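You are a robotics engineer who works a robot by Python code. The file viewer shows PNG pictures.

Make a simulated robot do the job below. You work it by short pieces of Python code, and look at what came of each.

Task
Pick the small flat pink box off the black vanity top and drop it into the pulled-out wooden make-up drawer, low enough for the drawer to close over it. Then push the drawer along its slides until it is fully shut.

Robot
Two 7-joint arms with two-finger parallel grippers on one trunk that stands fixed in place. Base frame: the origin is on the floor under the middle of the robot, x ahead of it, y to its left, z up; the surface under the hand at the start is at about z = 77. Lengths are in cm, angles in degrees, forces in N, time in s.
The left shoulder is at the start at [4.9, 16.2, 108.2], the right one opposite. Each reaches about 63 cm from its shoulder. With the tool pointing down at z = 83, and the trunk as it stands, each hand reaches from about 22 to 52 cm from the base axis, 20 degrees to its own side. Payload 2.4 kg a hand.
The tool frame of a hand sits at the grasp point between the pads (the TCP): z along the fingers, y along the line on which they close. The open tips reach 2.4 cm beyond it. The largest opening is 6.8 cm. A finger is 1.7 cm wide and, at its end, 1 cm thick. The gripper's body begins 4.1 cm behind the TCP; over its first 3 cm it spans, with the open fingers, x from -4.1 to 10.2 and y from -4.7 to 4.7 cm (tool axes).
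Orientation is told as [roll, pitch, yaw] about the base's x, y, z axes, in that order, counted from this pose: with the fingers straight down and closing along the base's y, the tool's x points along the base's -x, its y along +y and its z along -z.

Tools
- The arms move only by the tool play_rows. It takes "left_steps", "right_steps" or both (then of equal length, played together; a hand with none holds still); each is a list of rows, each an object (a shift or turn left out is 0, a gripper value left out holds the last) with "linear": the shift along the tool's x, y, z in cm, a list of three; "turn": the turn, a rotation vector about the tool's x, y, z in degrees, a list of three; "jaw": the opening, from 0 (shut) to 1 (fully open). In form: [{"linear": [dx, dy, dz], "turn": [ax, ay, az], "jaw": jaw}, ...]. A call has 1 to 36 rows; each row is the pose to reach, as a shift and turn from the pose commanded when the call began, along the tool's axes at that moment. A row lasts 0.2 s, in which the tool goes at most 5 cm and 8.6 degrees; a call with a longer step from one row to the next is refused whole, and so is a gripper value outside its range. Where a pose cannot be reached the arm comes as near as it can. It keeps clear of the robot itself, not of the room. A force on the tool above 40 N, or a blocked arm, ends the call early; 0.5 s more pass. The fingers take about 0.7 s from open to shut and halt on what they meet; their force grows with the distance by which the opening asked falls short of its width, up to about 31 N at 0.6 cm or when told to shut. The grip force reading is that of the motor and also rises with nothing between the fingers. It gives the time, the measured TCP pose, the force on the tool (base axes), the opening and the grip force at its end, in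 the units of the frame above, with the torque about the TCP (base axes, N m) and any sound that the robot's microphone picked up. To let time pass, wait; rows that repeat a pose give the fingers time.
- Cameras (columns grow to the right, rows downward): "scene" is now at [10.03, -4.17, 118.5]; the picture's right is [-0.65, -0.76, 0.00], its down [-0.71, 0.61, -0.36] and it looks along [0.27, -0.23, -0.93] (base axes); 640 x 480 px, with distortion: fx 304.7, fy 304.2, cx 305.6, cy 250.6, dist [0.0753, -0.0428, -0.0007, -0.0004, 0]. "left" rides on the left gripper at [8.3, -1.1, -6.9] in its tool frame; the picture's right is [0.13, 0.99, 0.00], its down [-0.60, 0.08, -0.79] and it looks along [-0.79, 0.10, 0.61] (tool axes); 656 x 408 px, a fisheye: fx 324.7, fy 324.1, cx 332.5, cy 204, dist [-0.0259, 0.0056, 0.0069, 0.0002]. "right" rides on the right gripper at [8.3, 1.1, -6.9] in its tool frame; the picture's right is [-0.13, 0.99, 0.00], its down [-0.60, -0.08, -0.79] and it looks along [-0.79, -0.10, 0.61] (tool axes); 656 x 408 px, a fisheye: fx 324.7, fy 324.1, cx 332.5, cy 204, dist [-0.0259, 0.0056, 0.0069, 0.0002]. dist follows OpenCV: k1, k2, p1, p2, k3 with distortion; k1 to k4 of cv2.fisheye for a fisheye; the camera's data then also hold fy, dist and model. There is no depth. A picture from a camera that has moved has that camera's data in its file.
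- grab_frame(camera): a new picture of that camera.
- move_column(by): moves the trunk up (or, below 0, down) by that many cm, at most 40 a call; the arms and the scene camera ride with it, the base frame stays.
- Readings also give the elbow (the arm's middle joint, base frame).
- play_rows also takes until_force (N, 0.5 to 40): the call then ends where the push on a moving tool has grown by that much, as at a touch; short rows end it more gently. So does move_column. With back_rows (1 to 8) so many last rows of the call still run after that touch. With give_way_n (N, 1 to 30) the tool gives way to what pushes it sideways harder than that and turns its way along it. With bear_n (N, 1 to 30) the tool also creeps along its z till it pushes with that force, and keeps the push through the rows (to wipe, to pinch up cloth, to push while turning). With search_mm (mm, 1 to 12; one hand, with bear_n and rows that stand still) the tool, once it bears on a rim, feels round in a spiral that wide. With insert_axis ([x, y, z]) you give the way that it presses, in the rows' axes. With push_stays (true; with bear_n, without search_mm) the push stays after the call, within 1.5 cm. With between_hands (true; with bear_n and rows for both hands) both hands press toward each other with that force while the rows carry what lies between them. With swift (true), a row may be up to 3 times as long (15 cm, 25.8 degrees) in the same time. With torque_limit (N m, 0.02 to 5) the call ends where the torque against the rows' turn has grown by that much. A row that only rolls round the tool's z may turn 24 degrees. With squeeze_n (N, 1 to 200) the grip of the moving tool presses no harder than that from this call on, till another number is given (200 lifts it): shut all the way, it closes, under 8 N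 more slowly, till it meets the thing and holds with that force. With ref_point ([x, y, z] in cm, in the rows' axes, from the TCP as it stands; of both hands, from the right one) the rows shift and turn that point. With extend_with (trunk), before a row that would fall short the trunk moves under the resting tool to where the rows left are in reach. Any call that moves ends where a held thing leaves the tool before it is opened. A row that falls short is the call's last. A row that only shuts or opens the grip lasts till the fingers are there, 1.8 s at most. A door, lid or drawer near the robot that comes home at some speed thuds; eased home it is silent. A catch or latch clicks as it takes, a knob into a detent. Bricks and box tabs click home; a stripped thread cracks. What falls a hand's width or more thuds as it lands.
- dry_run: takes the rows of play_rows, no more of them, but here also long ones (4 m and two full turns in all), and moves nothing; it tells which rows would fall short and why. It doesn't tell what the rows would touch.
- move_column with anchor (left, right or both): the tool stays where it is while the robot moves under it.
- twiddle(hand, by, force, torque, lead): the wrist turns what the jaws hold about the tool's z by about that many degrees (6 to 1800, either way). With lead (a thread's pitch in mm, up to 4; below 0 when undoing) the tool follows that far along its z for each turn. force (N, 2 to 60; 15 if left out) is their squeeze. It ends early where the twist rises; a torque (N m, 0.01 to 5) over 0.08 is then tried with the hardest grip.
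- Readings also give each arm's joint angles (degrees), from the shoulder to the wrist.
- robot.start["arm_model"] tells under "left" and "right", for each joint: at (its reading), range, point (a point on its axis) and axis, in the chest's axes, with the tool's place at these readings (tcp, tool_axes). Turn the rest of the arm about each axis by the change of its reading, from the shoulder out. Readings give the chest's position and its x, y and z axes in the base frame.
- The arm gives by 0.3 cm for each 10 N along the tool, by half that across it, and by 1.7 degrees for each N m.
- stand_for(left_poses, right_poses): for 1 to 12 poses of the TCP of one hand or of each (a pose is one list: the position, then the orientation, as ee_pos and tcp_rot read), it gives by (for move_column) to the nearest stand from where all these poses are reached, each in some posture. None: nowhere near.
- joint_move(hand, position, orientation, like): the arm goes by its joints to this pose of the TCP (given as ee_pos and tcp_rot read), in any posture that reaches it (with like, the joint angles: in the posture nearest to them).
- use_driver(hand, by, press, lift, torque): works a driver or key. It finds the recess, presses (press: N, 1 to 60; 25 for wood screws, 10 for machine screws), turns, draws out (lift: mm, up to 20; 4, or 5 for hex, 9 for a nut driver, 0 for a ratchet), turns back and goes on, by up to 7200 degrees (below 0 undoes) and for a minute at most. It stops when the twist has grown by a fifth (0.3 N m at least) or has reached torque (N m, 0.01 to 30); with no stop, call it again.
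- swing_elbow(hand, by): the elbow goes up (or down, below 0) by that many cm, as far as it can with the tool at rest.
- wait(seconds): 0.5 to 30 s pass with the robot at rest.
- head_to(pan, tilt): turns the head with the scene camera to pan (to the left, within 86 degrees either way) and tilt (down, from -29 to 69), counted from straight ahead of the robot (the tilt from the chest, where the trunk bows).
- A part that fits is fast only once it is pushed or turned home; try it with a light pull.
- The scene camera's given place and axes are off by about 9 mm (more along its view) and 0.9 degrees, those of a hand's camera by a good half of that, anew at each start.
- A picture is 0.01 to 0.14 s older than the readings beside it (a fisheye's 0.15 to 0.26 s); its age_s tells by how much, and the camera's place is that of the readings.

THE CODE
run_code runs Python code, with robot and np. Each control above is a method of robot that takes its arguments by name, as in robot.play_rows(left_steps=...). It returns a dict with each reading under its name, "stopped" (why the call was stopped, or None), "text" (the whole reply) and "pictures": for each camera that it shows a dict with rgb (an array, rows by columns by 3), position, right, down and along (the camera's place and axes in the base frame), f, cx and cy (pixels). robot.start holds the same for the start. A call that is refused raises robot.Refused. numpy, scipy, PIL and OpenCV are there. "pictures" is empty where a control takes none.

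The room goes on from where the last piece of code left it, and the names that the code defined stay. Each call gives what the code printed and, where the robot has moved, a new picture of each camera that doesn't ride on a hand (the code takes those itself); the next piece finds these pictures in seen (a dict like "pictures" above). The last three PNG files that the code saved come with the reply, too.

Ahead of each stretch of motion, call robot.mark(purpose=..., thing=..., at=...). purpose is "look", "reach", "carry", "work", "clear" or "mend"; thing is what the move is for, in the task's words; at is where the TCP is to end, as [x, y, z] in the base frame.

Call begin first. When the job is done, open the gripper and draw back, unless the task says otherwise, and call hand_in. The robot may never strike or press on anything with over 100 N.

Request:
begin()

```text
The code runs in /workdir/runs/start0.
time_s: 0.0
left_ee_pos: [27.73, -1.83, 107.32]
left_tcp_rot: [0.1, 0.0, 0.0]
left_wrist_force: [0.6, -0.6, -1.2]
left_ft_torque: [0.03, 0.01, 0.0]
left_opening: 6.79
left_gripper_force: 0.0
left_joint angles: [107.7, 10.0, -62.7, 103.2, 108.7, -115.1, 100.0]
left_elbow: [28.39, 17.98, 113.91]
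right_ee_pos: [13.93, -43.04, 101.17]
right_tcp_rot: [0.0, 0.0, 0.1]
right_wrist_force: [0.8, 0.5, -0.4]
right_ft_torque: [-0.01, 0.01, 0.0]
right_opening: 6.8
right_gripper_force: 0.1
right_joint angles: [123.3, 12.6, 78.0, 113.4, -115.7, -84.8, -127.7]
right_elbow: [24.98, -23.83, 119.16]
trunk travel left (down, up): [-29.7, 55.3]
chest position: [3.24, -0.2, 108.37]
chest axes: [[0.9927, 0.0002, -0.1206], [0.0, 1.0, 0.0019], [0.1206, -0.0019, 0.9927]]
head pan, tilt: [-40.7, 68.8]
at 0 s; pictures: scene
```

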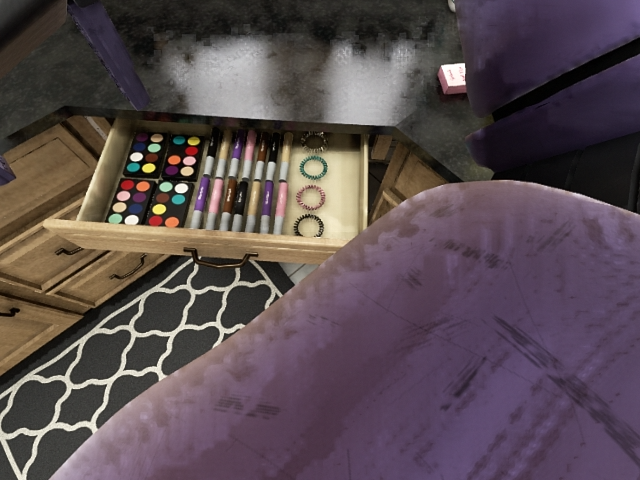

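```python
from PIL import Image
import cv2
print(robot.start.keys())
P={}
for c in ['scene','left','right']:
    r=robot.grab_frame(camera=c)
    p=r['pictures'][c]; P[c]=p
    print(c,{k:v for k,v in p.items() if k!='rgb'})
    im=Image.fromarray(p['rgb']); im=im.resize((im.width*2,im.height*2),Image.LANCZOS); im.save(f'{c}0.png')
print(robot.start['arm_model'])
print([m for m in dir(robot) if not m.startswith('_')])
```

```text
dict_keys(['stopped', 'text', 'time_s', 'left_ee_pos', 'left_tcp_rot', 'left_wrist_force', 'left_ft_torque', 'left_opening', 'left_gripper_force', 'left_joint angles', 'left_elbow', 'right_ee_pos', 'right_tcp_rot', 'right_wrist_force', 'right_ft_torque', 'right_opening', 'right_gripper_force', 'right_joint angles', 'right_elbow', 'trunk travel left (down, up)', 'chest position', 'chest axes', 'head pan, tilt', 'pictures', 'arm_model'])
scene {'position': array([ 10.03,  -4.17, 118.5 ]), 'right': array([-0.6518, -0.7584,  0.0015]), 'down': array([-0.7085,  0.6081, -0.358 ]), 'along': array([ 0.2706, -0.2344, -0.9337]), 'f': 304.7, 'cx': 305.6, 'cy': 250.6, 'fy': 304.2, 'dist': array([ 0.0753, -0.0428, -0.0007, -0.0004,  0.    ]), 'model': 'radial', 'age_s': 0.106}
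left {'position': array([ 19.46,  -2.92, 114.33]), 'right': array([-0.1286,  0.9917,  0.0017]), 'down': array([0.6036, 0.0769, 0.7936]), 'along': array([ 0.7868,  0.1031, -0.6085]), 'f': 324.7, 'cx': 332.5, 'cy': 204.0, 'fy': 324.1, 'dist': array([-0.0259,  0.0056,  0.0069,  0.0002]), 'model': 'fisheye', 'age_s': 0.189}
right {'position': array([  5.61, -42.02, 108.08]), 'right': array([ 1.282e-01,  9.917e-01, -5.000e-04]), 'down': array([ 0.6044, -0.0777,  0.7929]), 'along': array([ 0.7863, -0.1019, -0.6094]), 'f': 324.7, 'cx': 332.5, 'cy': 204.0, 'fy': 324.1, 'dist': array([-0.0259,  0.0056,  0.0069,  0.0002]), 'model': 'fisheye', 'age_s': 0.242}
{'left': {'at': [107.7, 10.01, -62.67, 103.22, 108.67, -115.12, 100.03], 'range': [[-66.0, 170.0], [-23.0, 147.0], [-147.0, 147.0], [2.0, 144.0], [-164.0, 164.0], [-115.0, 115.0], [-172.0, 172.0]], 'point': [[1.51, 10.31, -0.03], [1.51, 16.43, -0.04], [8.24, 17.68, 2.14], [23.94, 18.3, 8.49], [24.85, 11.93, 12.41], [21.71, -1.44, 18.47], [22.39, -1.45, 13.01]], 'axis': [[-0.0002, -1.0, 0.0019], [-0.3083, 0.0019, 0.9513], [-0.9369, -0.1741, -0.3033], [0.3497, -0.4538, -0.8196], [0.2092, 0.8906, -0.4038], [-0.9771, 0.174, -0.1225], [-0.124, 0.0024, 0.9923]], 'slides': [False, False, False, False, False, False, False], 'tcp': [23.77, -1.48, 2.0], 'tool_axes': [[-0.9923, -0.0001, -0.124], [0.0002, 1.0, -0.0024], [0.124, -0.0024, -0.9923]]}, 'right': {'at': [123.26, 12.6, 78.02, 113.43, -115.75, -84.8, -127.7], 'range': [[-66.0, 170.0], [-23.0, 147.0], [-147.0, 147.0], [2.0, 144.0], [-164.0, 164.0], [-115.0, 115.0], [-172.0, 172.0]], 'point': [[1.51, -9.91, 0.01], [1.5, -16.02, 0.02], [7.34, -17.58, 3.89], [20.2, -23.72, 13.07], [17.67, -30.81, 13.28], [8.78, -42.66, 10.85], [9.46, -42.69, 5.39]], 'axis': [[-0.0002, -1.0, 0.0019],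 [0.5522, -0.0017, -0.8337], [0.8136, -0.2173, 0.5393], [0.5024, -0.2043, -0.8402], [-0.5921, -0.7894, -0.1621], [-0.7858, 0.6101, -0.1012], [0.1244, -0.0044, -0.9922]], 'slides': [False, False, False, False, False, False, False], 'tcp': [10.84, -42.74, -5.62], 'tool_axes': [[-0.9922, -0.0017, -0.1244], [-0.0011, 1.0, -0.0046], [0.1244, -0.0044, -0.9922]]}}
['Refused', 'start']
at 0 s; pictures: scene0.png, left0.png, right0.png
```

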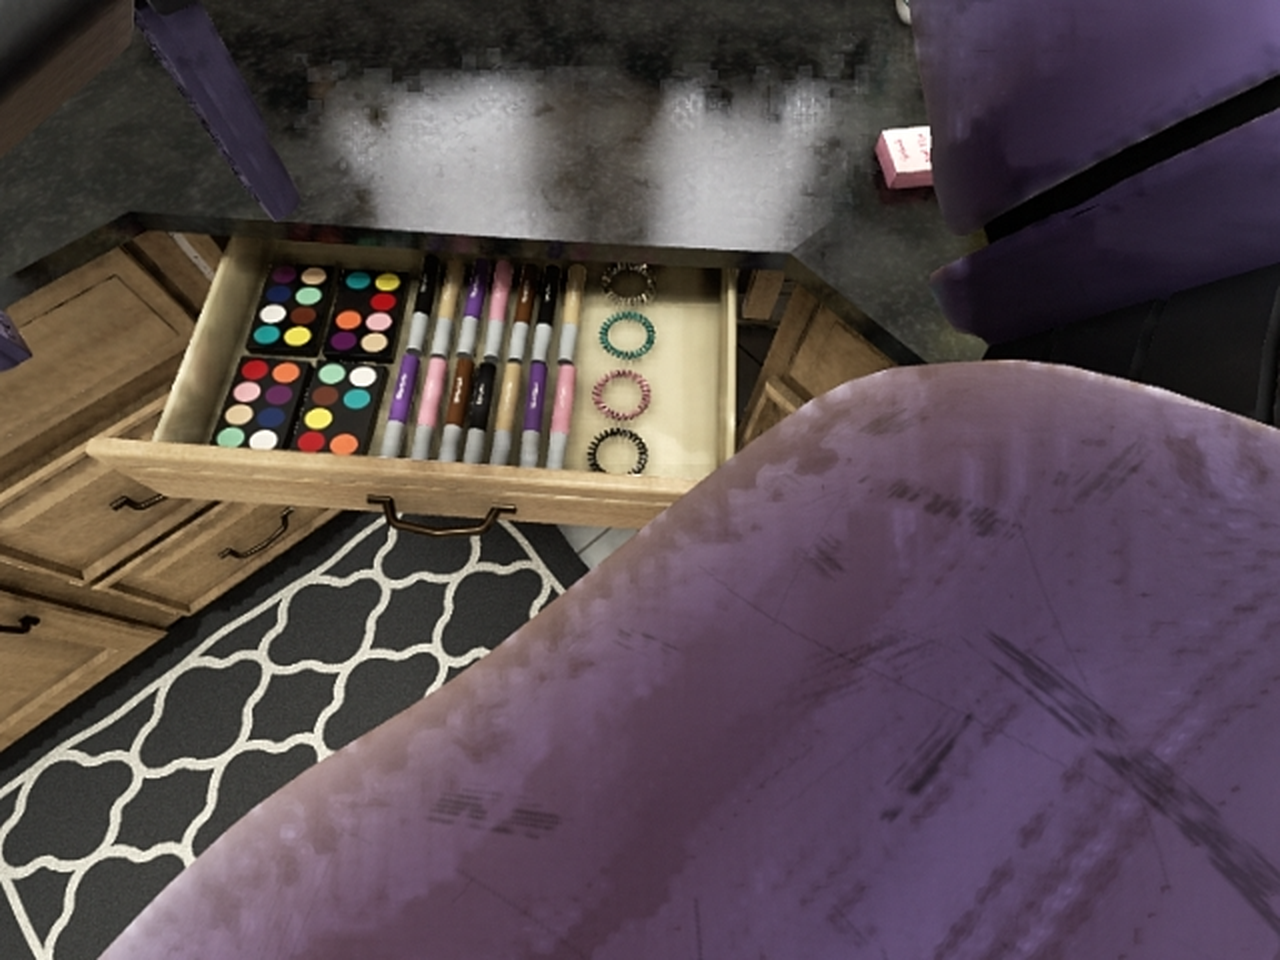

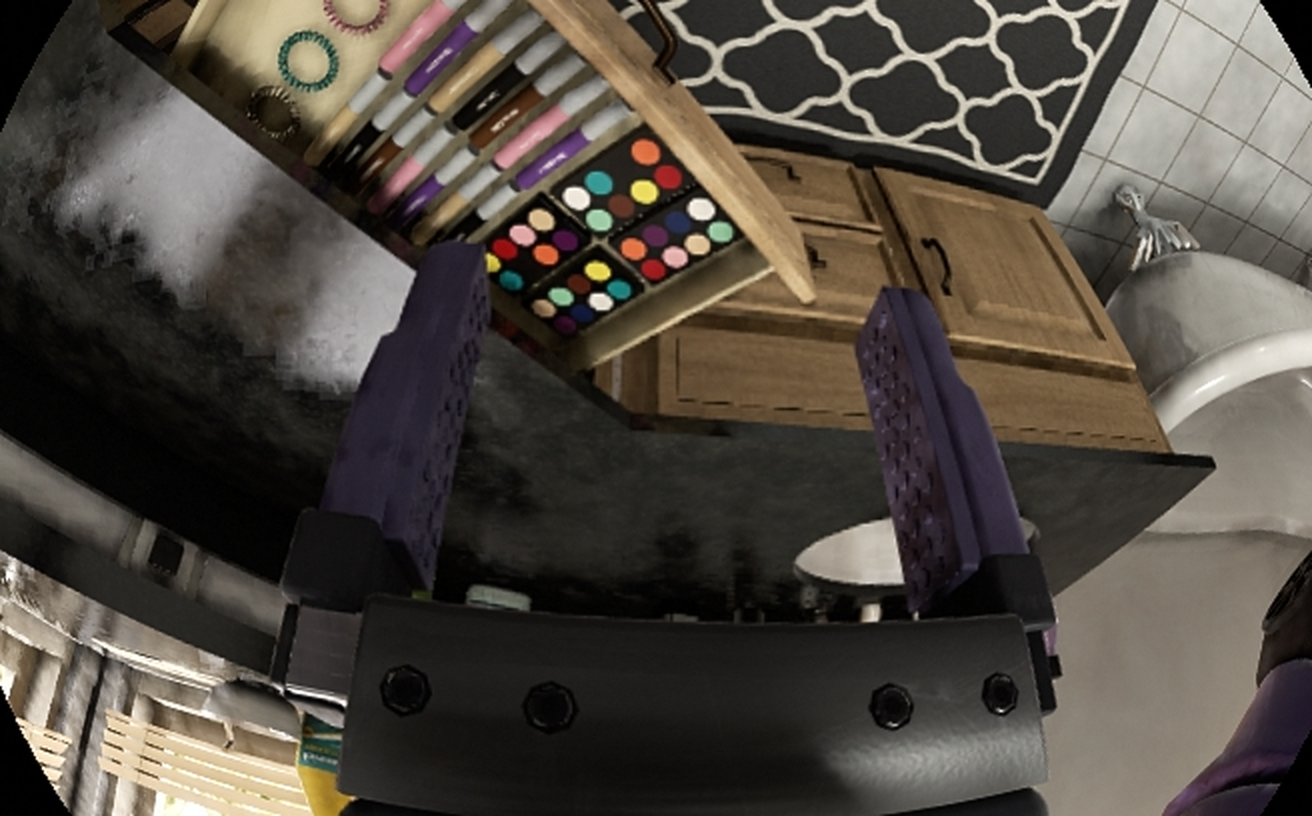

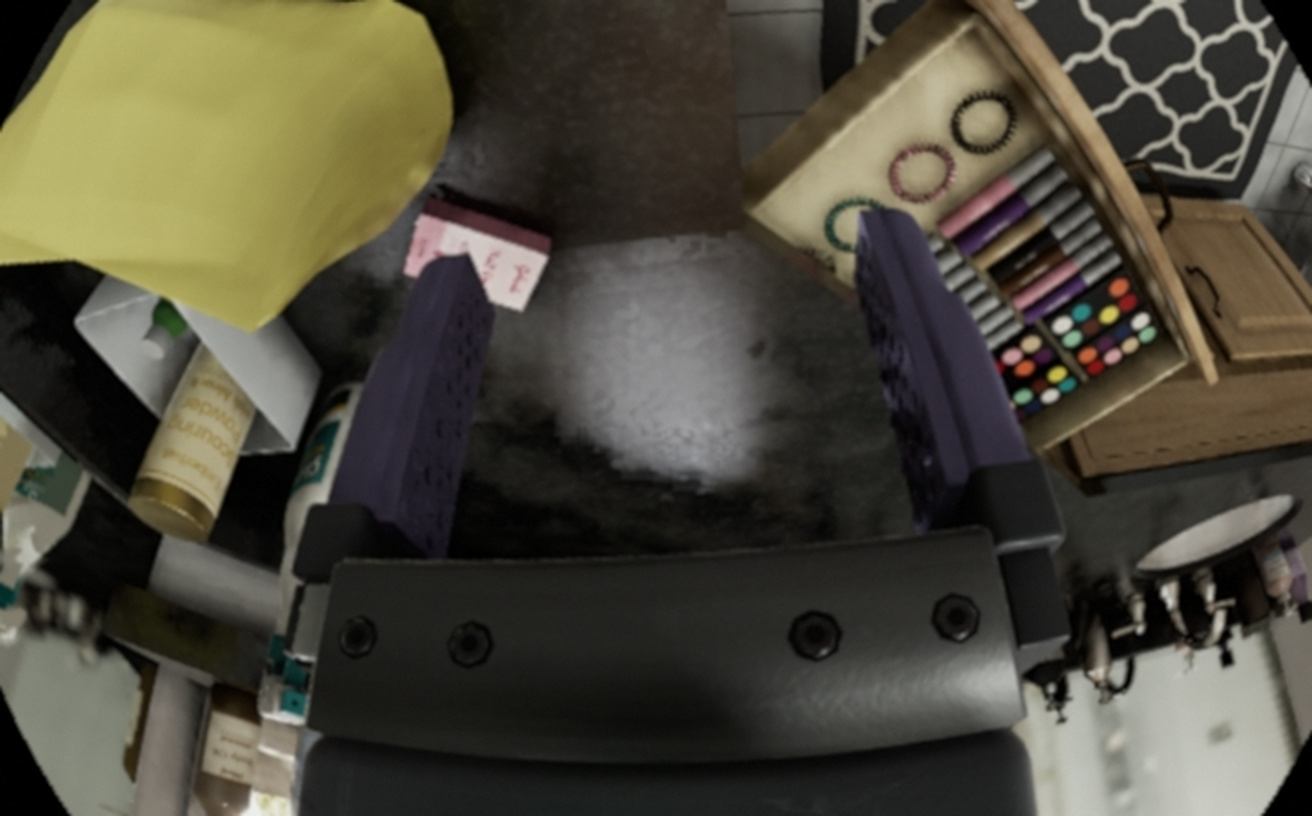

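```python
from scipy.spatial.transform import Rotation as Rot
def Kof(p): return np.array([[p['f'],0,p['cx']],[0,p['fy'],p['cy']],[0,0,1.]])
def Rof(p):
    R=np.stack([p['right'],p['down'],p['along']],1).astype(float)
    u,s,vt=np.linalg.svd(R); return u@vt
def ray(p,uv):
    pts=np.array([[uv]],float)
    if p['model']=='fisheye': n=cv2.fisheye.undistortPoints(pts,Kof(p),np.array(p['dist'],float))[0,0]
    else: n=cv2.undistortPoints(pts,Kof(p),np.array(p['dist'],float))[0,0]
    d=Rof(p)@np.array([n[0],n[1],1]); return np.array(p['position'],float),d/np.linalg.norm(d)
def onz(p,uv,z):
    o,d=ray(p,uv); return o+d*(z-o[2])/d[2]
def proj(p,X):
    X=np.atleast_2d(np.array(X,float)); Xc=(X-p['position'])@Rof(p)
    if p['model']=='fisheye':
        r=np.hypot(Xc[:,0],Xc[:,1]); th=np.arctan2(r,Xc[:,2]); k=p['dist']
        td=th*(1+k[0]*th**2+k[1]*th**4+k[2]*th**6+k[3]*th**8)
        return np.stack([p['f']*td*Xc[:,0]/np.maximum(r,1e-9)+p['cx'],p['fy']*td*Xc[:,1]/np.maximum(r,1e-9)+p['cy']],1)
    return cv2.projectPoints(Xc.reshape(-1,1,3),np.zeros(3),np.zeros(3),Kof(p),np.array(p['dist'],float))[0].reshape(-1,2)
def tri(*obs):
    A=np.zeros((3,3));b=np.zeros(3);rs=[]
    for p,uv in obs:
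        o,d=ray(p,uv);M=np.eye(3)-np.outer(d,d);A+=M;b+=M@o;rs.append((o,M))
    X=np.linalg.solve(A,b); return X.round(2),[round(float(np.linalg.norm(M@(X-o))),2) for o,M in rs]
def crop(p,box,s,name,gamma=1.0,grid=10):
    x0,y0,x1,y1=box
    a=p['rgb'][y0:y1,x0:x1].astype(float)/255
    a=(a**gamma*255).astype(np.uint8)
    a=cv2.resize(a,None,fx=s,fy=s,interpolation=cv2.INTER_CUBIC).copy()
    for x in range((x0//grid+1)*grid,x1,grid):
        X=int((x-x0+0.5)*s); cv2.line(a,(X,0),(X,8),(0,255,0),1); cv2.putText(a,str(x),(X-12,20),0,0.38,(0,255,0),1)
    for y in range((y0//grid+1)*grid,y1,grid):
        Y=int((y-y0+0.5)*s); cv2.line(a,(0,Y),(8,Y),(0,255,0),1); cv2.putText(a,str(y),(10,Y+4),0,0.38,(0,255,0),1)
    Image.fromarray(a).save(name)
def ortho(p,z,xr,yr,s,name,gamma=1.0):
    # picture: up=+x, left=+y
    xs=np.arange(xr[1],xr[0],-1/s); ys=np.arange(yr[1],yr[0],-1/s)
    X,Y=np.meshgrid(xs,ys,indexing='ij')
    pts=np.stack([X.ravel(),Y.ravel(),np.full(X.size,z)],1)
    uv=proj(p,pts).reshape(X.shape+(2,)).astype(np.float32)
    a=cv2.remap(p['rgb'],uv[...,0],uv[...,1],cv2.INTER_CUBIC)
    a=((a/255.)**gamma*255).astype(np.uint8).copy()
    b=a.copy()
    for x in range(int(np.ceil(xr[0]/5))*5,int(xr[1])+1,5):
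        r=int((xr[1]-x)*s); cv2.line(b,(0,r),(a.shape[1],r),(0,255,0),1); cv2.putText(a,str(x),(2,r-2),0,0.45,(0,255,0),1);cv2.putText(b,str(x),(2,r-2),0,0.45,(0,255,0),1)
    for y in range(int(np.ceil(yr[0]/5))*5,int(yr[1])+1,5):
        c=int((yr[1]-y)*s); cv2.line(b,(c,0),(c,a.shape[0]),(0,255,0),1); cv2.putText(a,str(y),(c+2,12),0,0.45,(0,255,0),1);cv2.putText(b,str(y),(c+2,12),0,0.45,(0,255,0),1)
    a=cv2.addWeighted(a,0.7,b,0.3,0)
    Image.fromarray(a).save(name)
S,L,R_=P['scene'],P['left'],P['right']
h=lambda x,y:(x/2-0.25,y/2-0.25)
print('teal ring',tri((S,h(627,335)),(L,h(308,61))))
print('pink ring',tri((S,h(621,394)),(R_,h(922,173))))
print('black ring',tri((S,h(617,454)),(R_,h(983,122))))
print('front left corner',tri((S,h(90,445)),(L,h(810,300)),(R_,h(1214,382))))
print('orange',tri((S,h(344,444)),(L,h(645,152)),(R_,h(1119,287))))
print('box corner',tri((S,h(882,130)),(R_,h(522,310))),tri((S,h(895,173)),(R_,h(549,255))))
print('counter corner L',tri((S,h(130,212)),(L,h(630,428))))
crop(S,(410,40,490,110),12,'a.png')
crop(R_,(180,80,300,170),9,'b.png')
ortho(S,77,(-5,70),(-75,35),10,'c.png',0.7)
```

```text
teal ring (array([ 41.04, -33.21,  60.51]), [0.02, 0.02])
pink ring (array([ 33.01, -25.39,  65.91]), [0.31, 0.31])
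black ring (array([ 28.27, -20.82,  65.92]), [0.35, 0.35])
front left corner (array([54.07, 13.6 , 73.53]), [0.81, 1.06, 0.58])
orange (array([45.95, -1.41, 66.52]), [0.62, 0.81, 0.6])
box corner (array([ 32.37, -54.71,  78.82]), [0.23, 0.23]) (array([ 28.37, -51.88,  78.72]), [0.24, 0.24])
counter corner L (array([153.5 ,   4.96,  17.68]), [0.57, 0.57])
at 0 s; pictures: a.png, b.png, c.png
```

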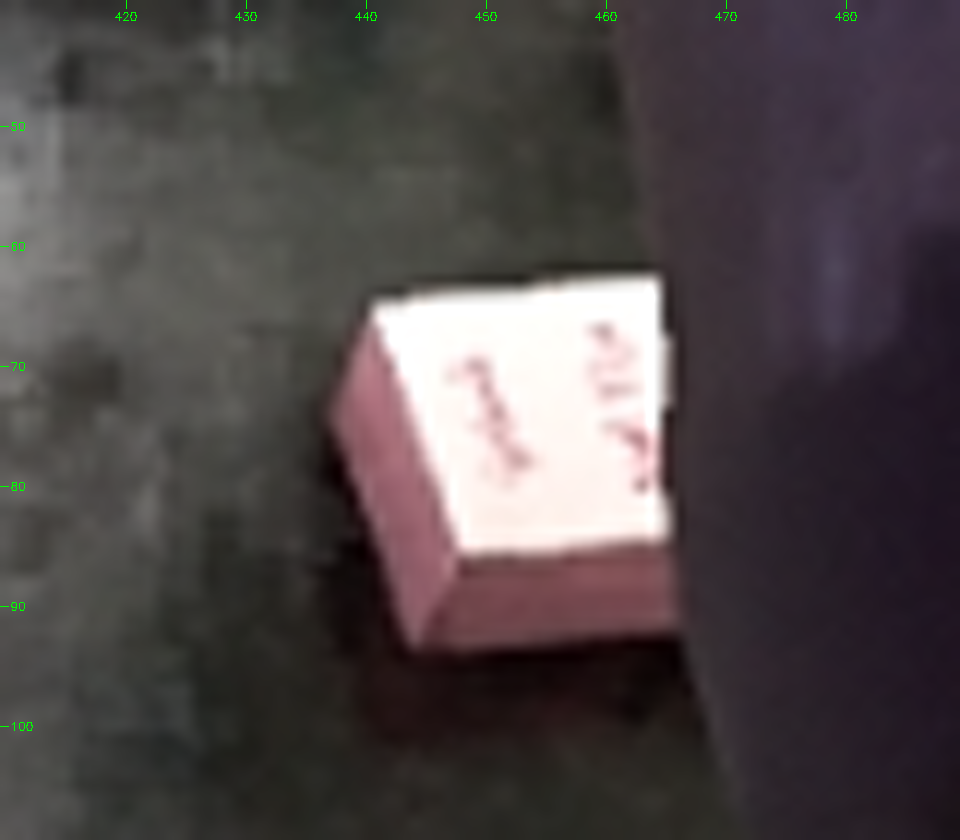

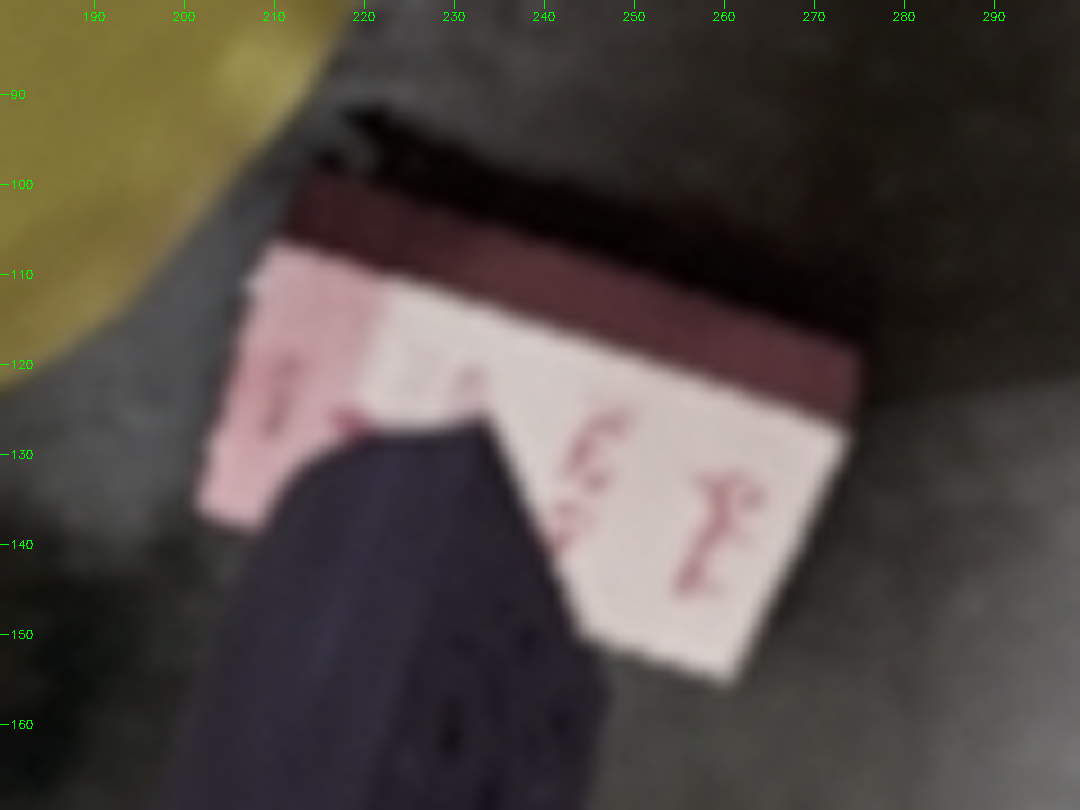

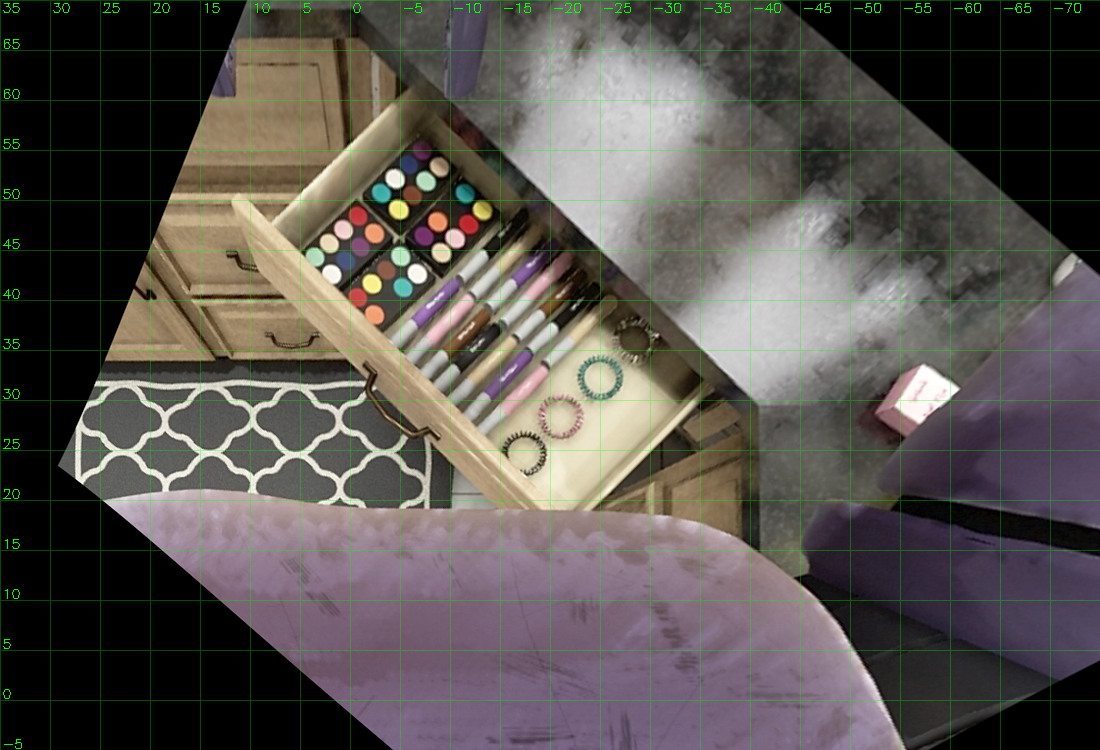

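```python
print('top corners',tri((S,(440.5,64.7)),(R_,(261,155.8))),tri((S,(447.8,85.6)),(R_,(274,127.3))), 'bottom',tri((S,(444,94)),(R_,(275.3,118.5))))
for z in (78.7,79.2):
    c=[onz(R_,uv,z) for uv in [(261,155.8),(274,127.3),(209.7,106),(201,136.5)]]
    print(np.round(c,2),np.mean(c,0),[round(np.linalg.norm(c[i]-c[(i+1)%4]),2) for i in range(4)],[round(np.degrees(np.arctan2(*(c[(i+1)%4]-c[i])[[1,0]])),1) for i in range(4)])
ortho(R_,77,(0,70),(-95,15),10,'a.png',0.7)
ortho(R_,66,(10,70),(-50,20),14,'b.png',0.7)
ortho(S,66,(10,70),(-50,20),14,'c.png',0.7)
```

```text
top corners (array([ 32.43, -54.68,  78.88]), [0.17, 0.17]) (array([ 28.32, -51.88,  78.84]), [0.27, 0.27]) bottom (array([ 28.25, -51.93,  77.19]), [0.26, 0.26])
[[ 32.37 -54.66  78.7 ]
 [ 28.1  -51.81  78.7 ]
 [ 23.6  -58.42  78.7 ]
 [ 27.76 -61.37  78.7 ]] [ 27.95530352 -56.56461732  78.7       ] [np.float64(5.14), np.float64(8.0), np.float64(5.11), np.float64(8.14)] [np.float64(146.3), np.float64(-124.2), np.float64(-35.3), np.float64(55.5)]
[[ 31.91 -54.44  79.2 ]
 [ 27.71 -51.64  79.2 ]
 [ 23.29 -58.14  79.2 ]
 [ 27.38 -61.04  79.2 ]] [ 27.57502266 -56.31709149  79.2       ] [np.float64(5.05), np.float64(7.86), np.float64(5.02), np.float64(8.0)] [np.float64(146.3), np.float64(-124.2), np.float64(-35.3), np.float64(55.5)]
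at 0 s; pictures: a.png, b.png, c.png
```

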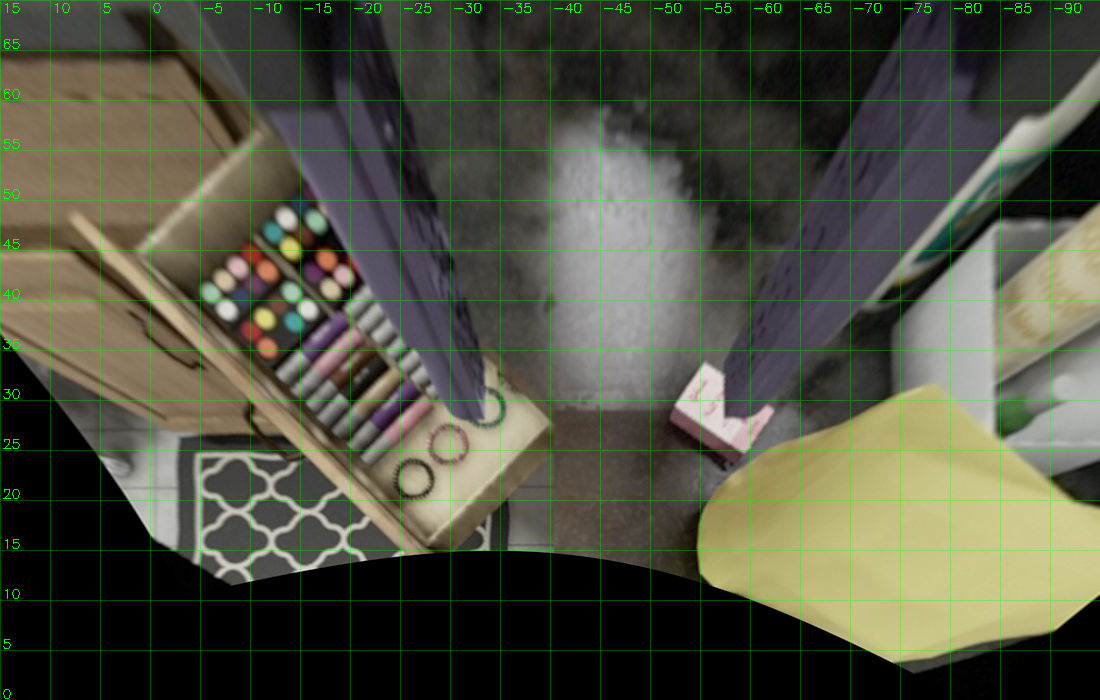

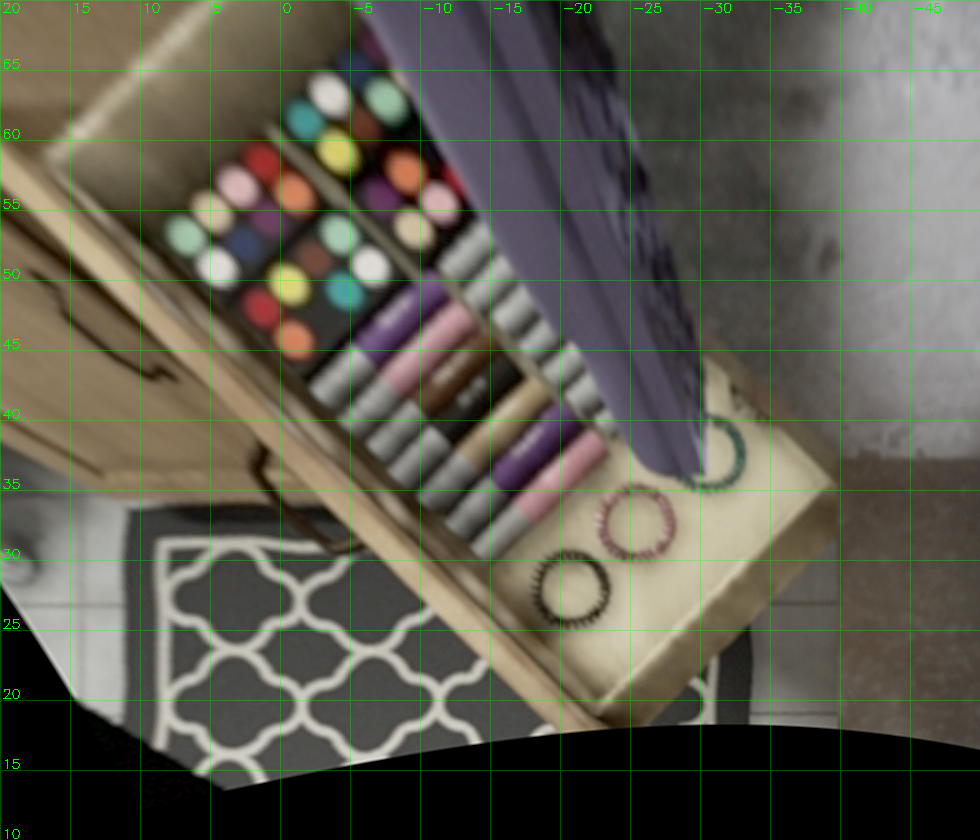

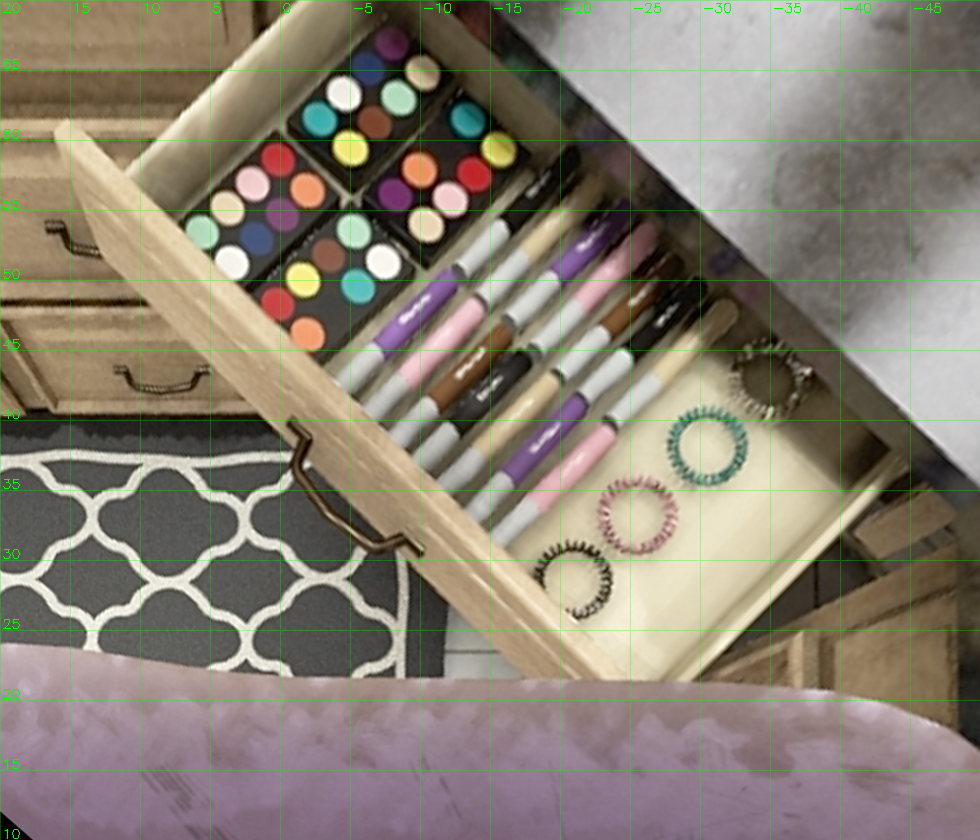

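```python
R0=np.diag([-1.,1,-1])
def Rrpy(rpy): return Rot.from_euler('xyz',rpy,degrees=True).as_matrix()@R0
def rpyR(R): return Rot.from_matrix(R@R0.T).as_euler('xyz',degrees=True)
def row(p0,Ra,p,Rb,jaw=None):
    d={'linear':(Ra.T@(np.array(p,float)-p0)).round(3).tolist(),'turn':np.degrees(Rot.from_matrix(Ra.T@Rb).as_rotvec()).round(3).tolist()}
    if jaw is not None: d['jaw']=float(jaw)
    return d
st=robot.start
pR=np.array(st['right_ee_pos']);RR=Rrpy(st['right_tcp_rot'])
pL=np.array(st['left_ee_pos']);RL=Rrpy(st['left_tcp_rot'])
U=np.array([1,-1,0])/2**.5;V=np.array([1,1,0])/2**.5;Z=np.array([0,0,1.])
uv=lambda u,v,z:u*U+v*V+z*Z
touv=lambda X:np.round([X@U,X@V,X[2]],2)
for p,o in [([27.9,-56.5,79.8],[0,0,-124.5]),([27.9,-56.5,86],[0,0,-124.5]),([27.9,-56.5,79.8],[0,0,55.5]),(uv(42,-0.7,68.5),[0,0,-45]),(uv(22,21,70),[0,-40,-45]),(uv(47,21,70),[0,-40,-45])]:
    print(np.round(p,1),o,Rrpy(o)[:,2].round(2))
    print('  ',robot.dry_run(right_steps=[row(pR,RR,p,Rrpy(o))])['text'])
    print('  ',robot.stand_for(right_poses=[list(map(float,p))+o])['text'])
crop(S,(280,110,420,270),7,'a.png',0.8)
crop(R_,(350,0,520,160),7,'b.png',0.8)
crop(S,(160,210,290,290),9,'c.png',0.8)
```

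```text
[ 27.9 -56.5  79.8] [0, 0, -124.5] [ 0.  0. -1.]
   right hand would fall short: row 1 (row 1: the arm is stretched; short by 1.8 cm and 7.0 degrees; the last pose is in reach with the trunk moved by -5.0 cm; with extend_with the robot looks for a place from which the rows are in reach)
   by: None
[ 27.9 -56.5  86. ] [0, 0, -124.5] [ 0.  0. -1.]
   right hand would fall short: row 1 (row 1: the arm is stretched; short by 0.4 cm and 2.0 degrees; the last pose is in reach with the trunk moved by -5.0 cm; with extend_with the robot looks for a place from which the rows are in reach)
   by: None
[ 27.9 -56.5  79.8] [0, 0, 55.5] [ 0.  0. -1.]
   right hand would fall short: row 1 (row 1: the arm is stretched; short by 1.7 cm and 3.0 degrees; the last pose is in reach with the trunk moved by -5.0 cm; with extend_with the robot looks for a place from which the rows are in reach)
   by: None
[ 29.2 -30.2  68.5] [0, 0, -45] [ 0.  0. -1.]
   every row is in reach
   by: 0.0
[30.4 -0.7 70. ] [0, -40, -45] [ 0.45 -0.45 -0.77]
   right hand would fall short: row 1 (row 1: joint 4 at its end (1 is at the shoulder); short by 42.6 cm and 46.0 degrees; another posture of the arm reaches the last pose; with extend_with the robot looks for a place from which the rows are in reach)
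   by: -10.0
[ 48.1 -18.4  70. ] [0, -40, -45] [ 0.45 -0.45 -0.77]
   right hand would fall short: row 1 (row 1: the arm would meet the other arm; short by 21.3 cm and 25.0 degrees; another posture of the arm reaches the last pose; with extend_with the robot looks for a place from which the rows are in reach)
   by: -20.0
at 0 s; pictures: scene, a.png, b.png, c.png
```

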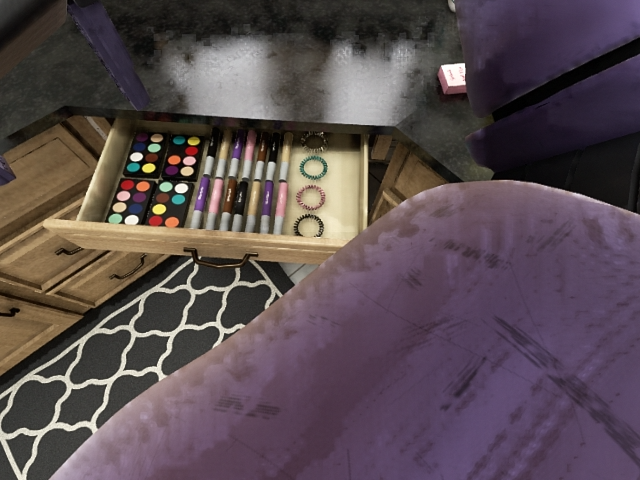

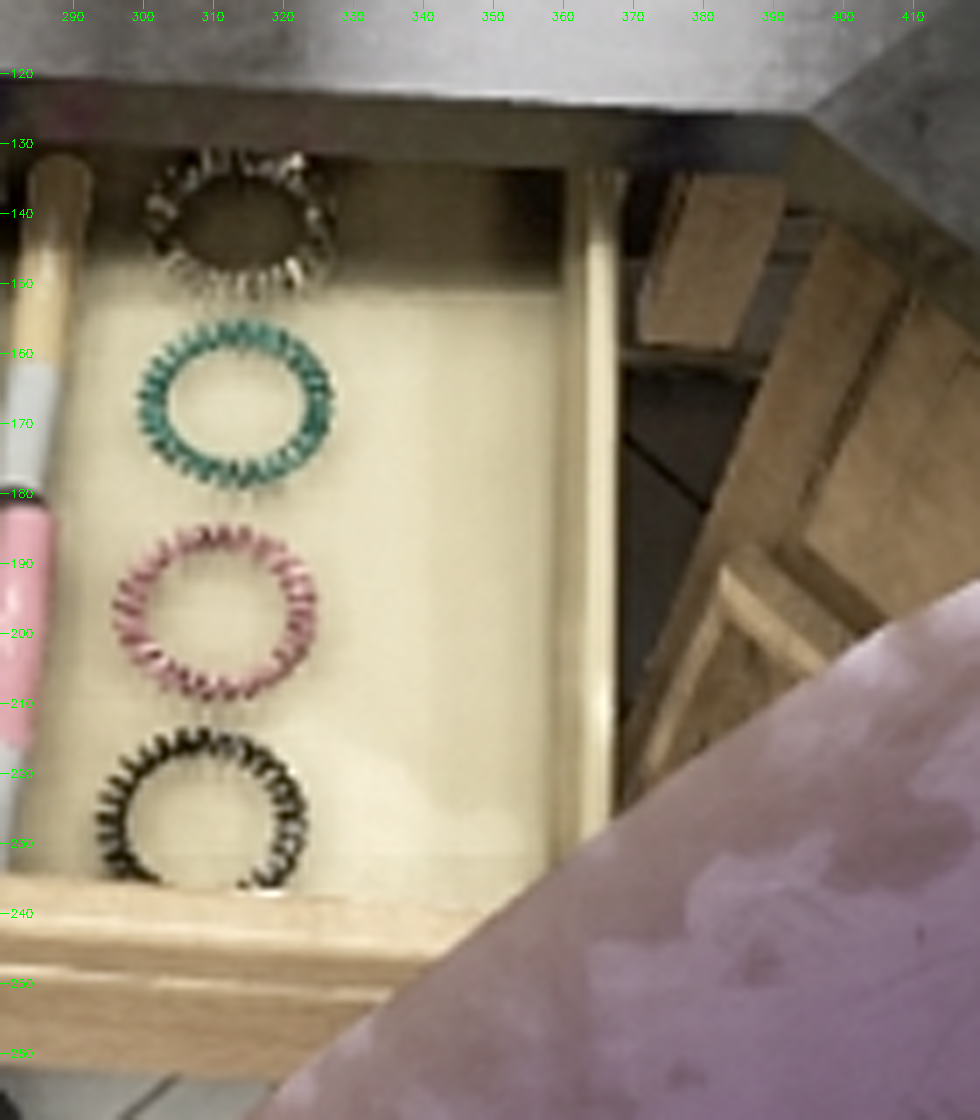

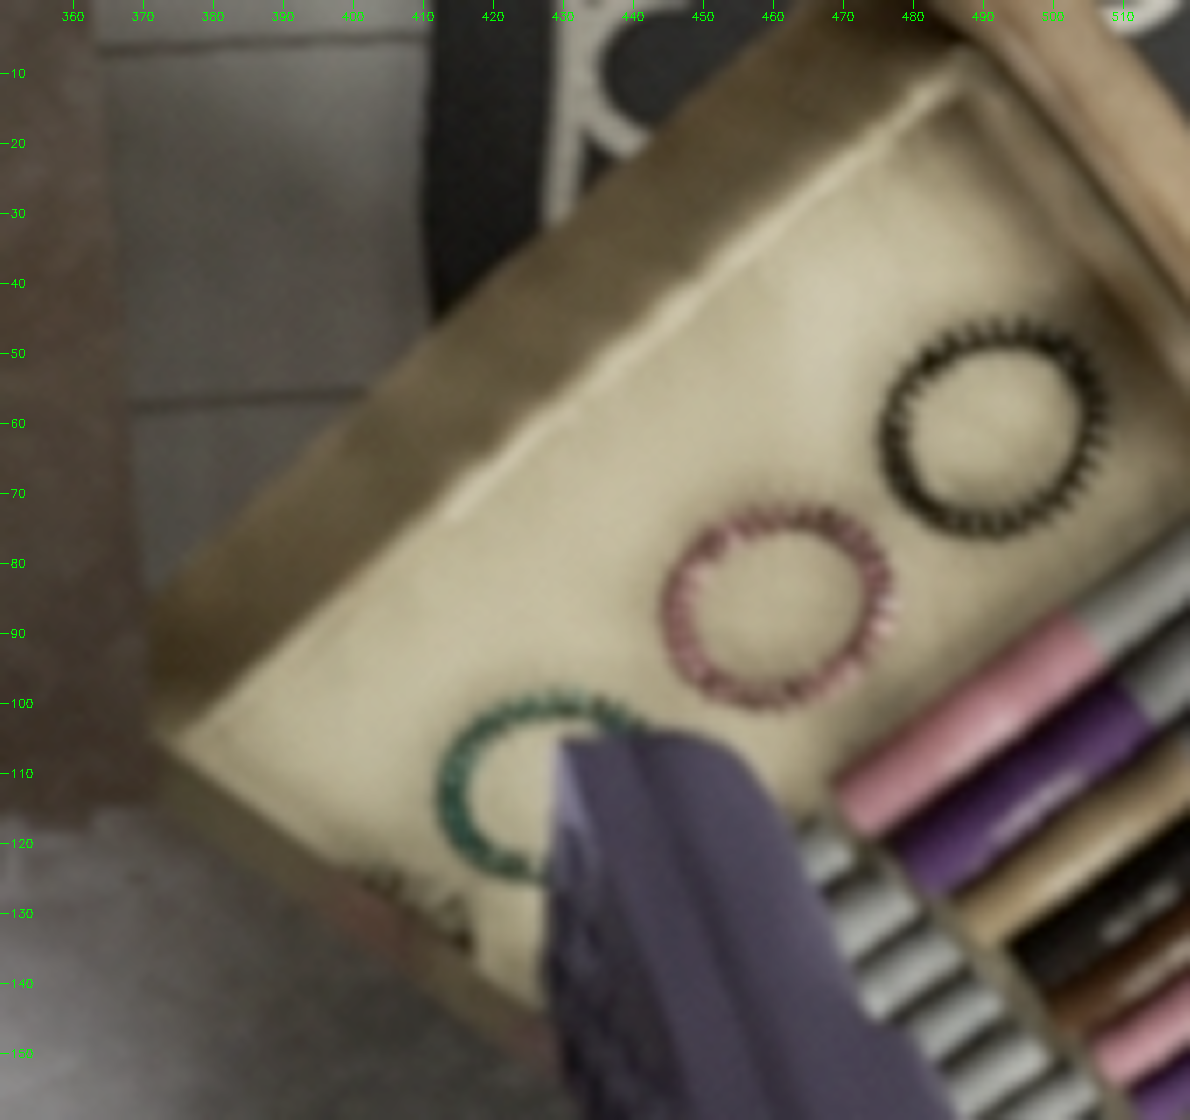

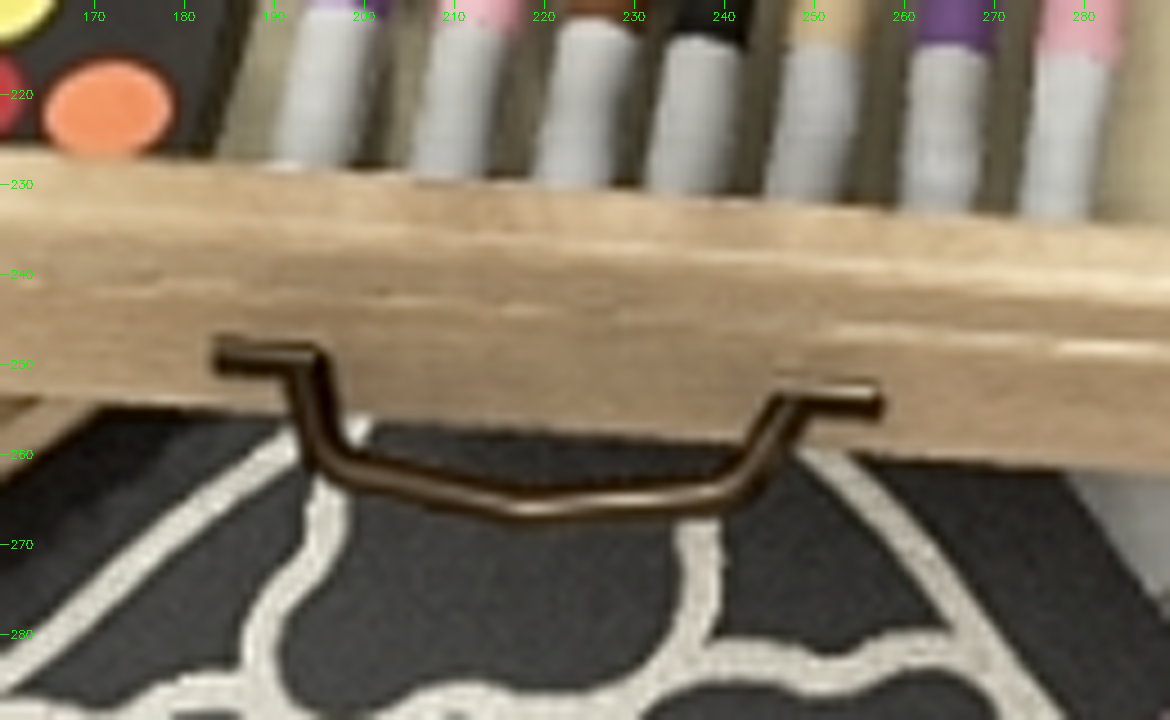

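```python
from scipy.optimize import least_squares
AM=robot.start['arm_model']
def chest_of(r): 
    A=np.array(r['chest axes'],float).T; u,s,vt=np.linalg.svd(A); return np.array(r['chest position'],float),u@vt
def fk(hand,q,ch):
    m=AM[hand];Rr=np.eye(3);t=np.zeros(3);pts=[]
    for i in range(7):
        a=np.array(m['axis'][i]);a=a/np.linalg.norm(a);p=np.array(m['point'][i])
        pts.append(Rr@p+t)
        Ri=Rot.from_rotvec(a*np.radians(q[i]-m['at'][i])).as_matrix()
        t=Rr@(p-Ri@p)+t;Rr=Rr@Ri
    T=np.array(m['tool_axes']).T
    return ch[0]+ch[1]@(Rr@np.array(m['tcp'])+t),ch[1]@Rr@T,ch[0]+np.array(pts)@ch[1].T
def ik(hand,p,Rt,q0,ch,w=0.003):
    rg=np.array(AM[hand]['range']);q0=np.clip(np.array(q0,float),rg[:,0]+.01,rg[:,1]-.01)
    def f(q):
        a,b,_=fk(hand,q,ch)
        return np.r_[a-p,20*Rot.from_matrix(b@Rt.T).as_rotvec(),w*(q-q0)]
    s=least_squares(f,q0,bounds=(rg[:,0],rg[:,1]))
    return s.x,np.linalg.norm(s.fun[:6])
ch=chest_of(st)
qR=st['right_joint angles'];qL=st['left_joint angles']
print(fk('right',qR,ch),fk('left',qL,ch))
for dz in (0,-5,-8,-10,-15):
    c=(ch[0]+Z*dz,ch[1]);q,e=ik('right',np.array([27.9,-56.5,79.8]),Rrpy([0,0,-124.5]),qR,c)
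    print(dz,q.round(0),round(e,2),fk('right',q,c)[2][3].round(1))
# drawer measures
def onplane(p,uv_,n,d):
    o,r=ray(p,uv_);return o+r*(d-o@n)/(r@n)
print('handle L foot',touv(tri((S,(183.5,249)),(L,h(672,80)))[0]),tri((S,(183.5,249)),(L,h(672,80)),(R_,h(1160,232))))
for z in (70,71,72,73):
    print(z,'wall top S',touv(onz(S,(365.5,150),z)),touv(onz(S,(365,220),z)),'R',touv(onz(R_,(415,72),z)),touv(onz(R_,(480,14),z)))
for z in (72,73,74):
    print(z,'front top inner S',touv(onz(S,(180,227),z)),touv(onz(S,(340,238.5),z)),'R',touv(onz(R_,(495,10),z)),touv(onz(R_,(519,41),z)))
for z in (65,66):
    print(z,'floor edge',touv(onz(S,(360,155),z)),touv(onz(S,(358.5,225),z)),'rings',[touv(onz(S,a,z)) for a in [(327.3,167),(325.3,197),(323.7,227)]])
print('counter edge',touv(onz(S,(290,121),77)),touv(onz(S,(394,126),77)),touv(onz(S,h(130,212),77)))
print('counter under',touv(onplane(S,(330,132.5),U,49.8)))
```

```text
(array([ 13.34106059, -42.94816755, 101.4210382 ]), array([[-0.99995501, -0.00186433,  0.00503784],
       [-0.00191859,  1.00000306, -0.00353656],
       [-0.00503851, -0.00357339, -0.99995884]]), array([[  4.74003314, -10.10967694, 108.17894133],
       [  4.73121903, -16.21968693, 108.1784278 ],
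       [ 10.99310264, -17.78575718, 111.31727117],
       [ 24.86061621, -23.94018022, 118.87814045],
       [ 22.37628178, -31.03163599, 119.38057198],
       [ 13.26237276, -42.88249863, 118.01924279],
       [ 13.28556594, -42.90774865, 112.51708644]])) (array([ 27.07245132,  -1.68511316, 107.47606216]), array([[-1.00001405e+00,  4.44428388e-04,  2.64718691e-03],
       [ 4.42758646e-04,  1.00000275e+00, -3.02603663e-04],
       [-2.64755313e-03, -3.07742787e-04, -1.00001698e+00]]), array([[  4.73551851,  10.11036208, 108.17775496],
       [  4.73440614,  16.2303699 , 108.17948733],
       [ 11.67842595,  17.47645002, 109.53435753],
       [ 28.03009978,  18.08422904, 113.94460327],
       [ 29.40849394,  11.70562058, 117.71087246],
       [ 27.02665702,  -1.67992361, 124.07437461],
       [ 27.03894616,  -1.67838353, 118.57219807]]))
0 [ 74.  51. 112.  14. -90. -73.  57.] 1.28 [ 16.5 -36.4 102.2]
-5 [ 84.  52. 107.  14. -95. -80.  57.] 0.51 [ 16.9 -36.7  99.7]
-8 [ 91.  52. 103.  16. -97. -84.  56.] 0.26 [ 17.2 -36.7  98.3]
-10 [ 95.  52. 101.  17. -99. -86.  56.] 0.18 [ 17.4 -36.7  97.4]
-15 [ 106.   52.   94.   16. -102.  -92.   56.] 0.23 [ 17.2 -36.7  95. ]
handle L foot [28.37 28.16 66.1 ] (array([38.53, -0.11, 67.68]), [0.79, 0.78, 1.22])
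70 wall top S [50.23 -4.49 70.  ] [35.17 -4.56 70.  ] R [43.34 -4.45 70.  ] [31.26 -4.64 70.  ]
71 wall top S [49.4  -4.31 71.  ] [34.65 -4.38 71.  ] R [43.09 -5.01 71.  ] [31.32 -5.2  71.  ]
72 wall top S [48.57 -4.13 72.  ] [34.13 -4.2  72.  ] R [42.84 -5.57 72.  ] [31.38 -5.75 72.  ]
73 wall top S [47.75 -3.95 73.  ] [33.62 -4.02 73.  ] R [42.58 -6.13 73.  ] [31.45 -6.3  73.  ]
72 front top inner S [30.43 26.55 72.  ] [30.4  -0.11 72.  ] R [29.53 -4.86 72.  ] [29.5   0.87 72.  ]
73 front top inner S [29.99 26.07 73.  ] [ 2.997e+01 -2.000e-02  7.300e+01] R [29.65 -5.44 73.  ] [29.62  0.14 73.  ]
74 front top inner S [29.55 25.59 74.  ] [29.53  0.08 74.  ] R [29.76 -6.02 74.  ] [29.73 -0.6  74.  ]
65 floor edge [53.01 -4.24 65.  ] [36.59 -4.21 65.  ] rings [array([49.52,  2.5 , 65.  ]), array([42.33,  2.53, 65.  ]), array([35.66,  2.48, 65.  ])]
66 floor edge [52.21 -4.08 66.  ] [36.09 -4.06 66.  ] rings [array([48.78,  2.53, 66.  ]), array([41.73,  2.56, 66.  ]), array([35.18,  2.52, 66.  ])]
counter edge [49.51  9.75 77.  ] [49.69 -7.99 77.  ] [49.25 48.33 77.  ]
counter under [49.8   2.7  74.56]
at 0 s; pictures: none, as the robot has not moved
```

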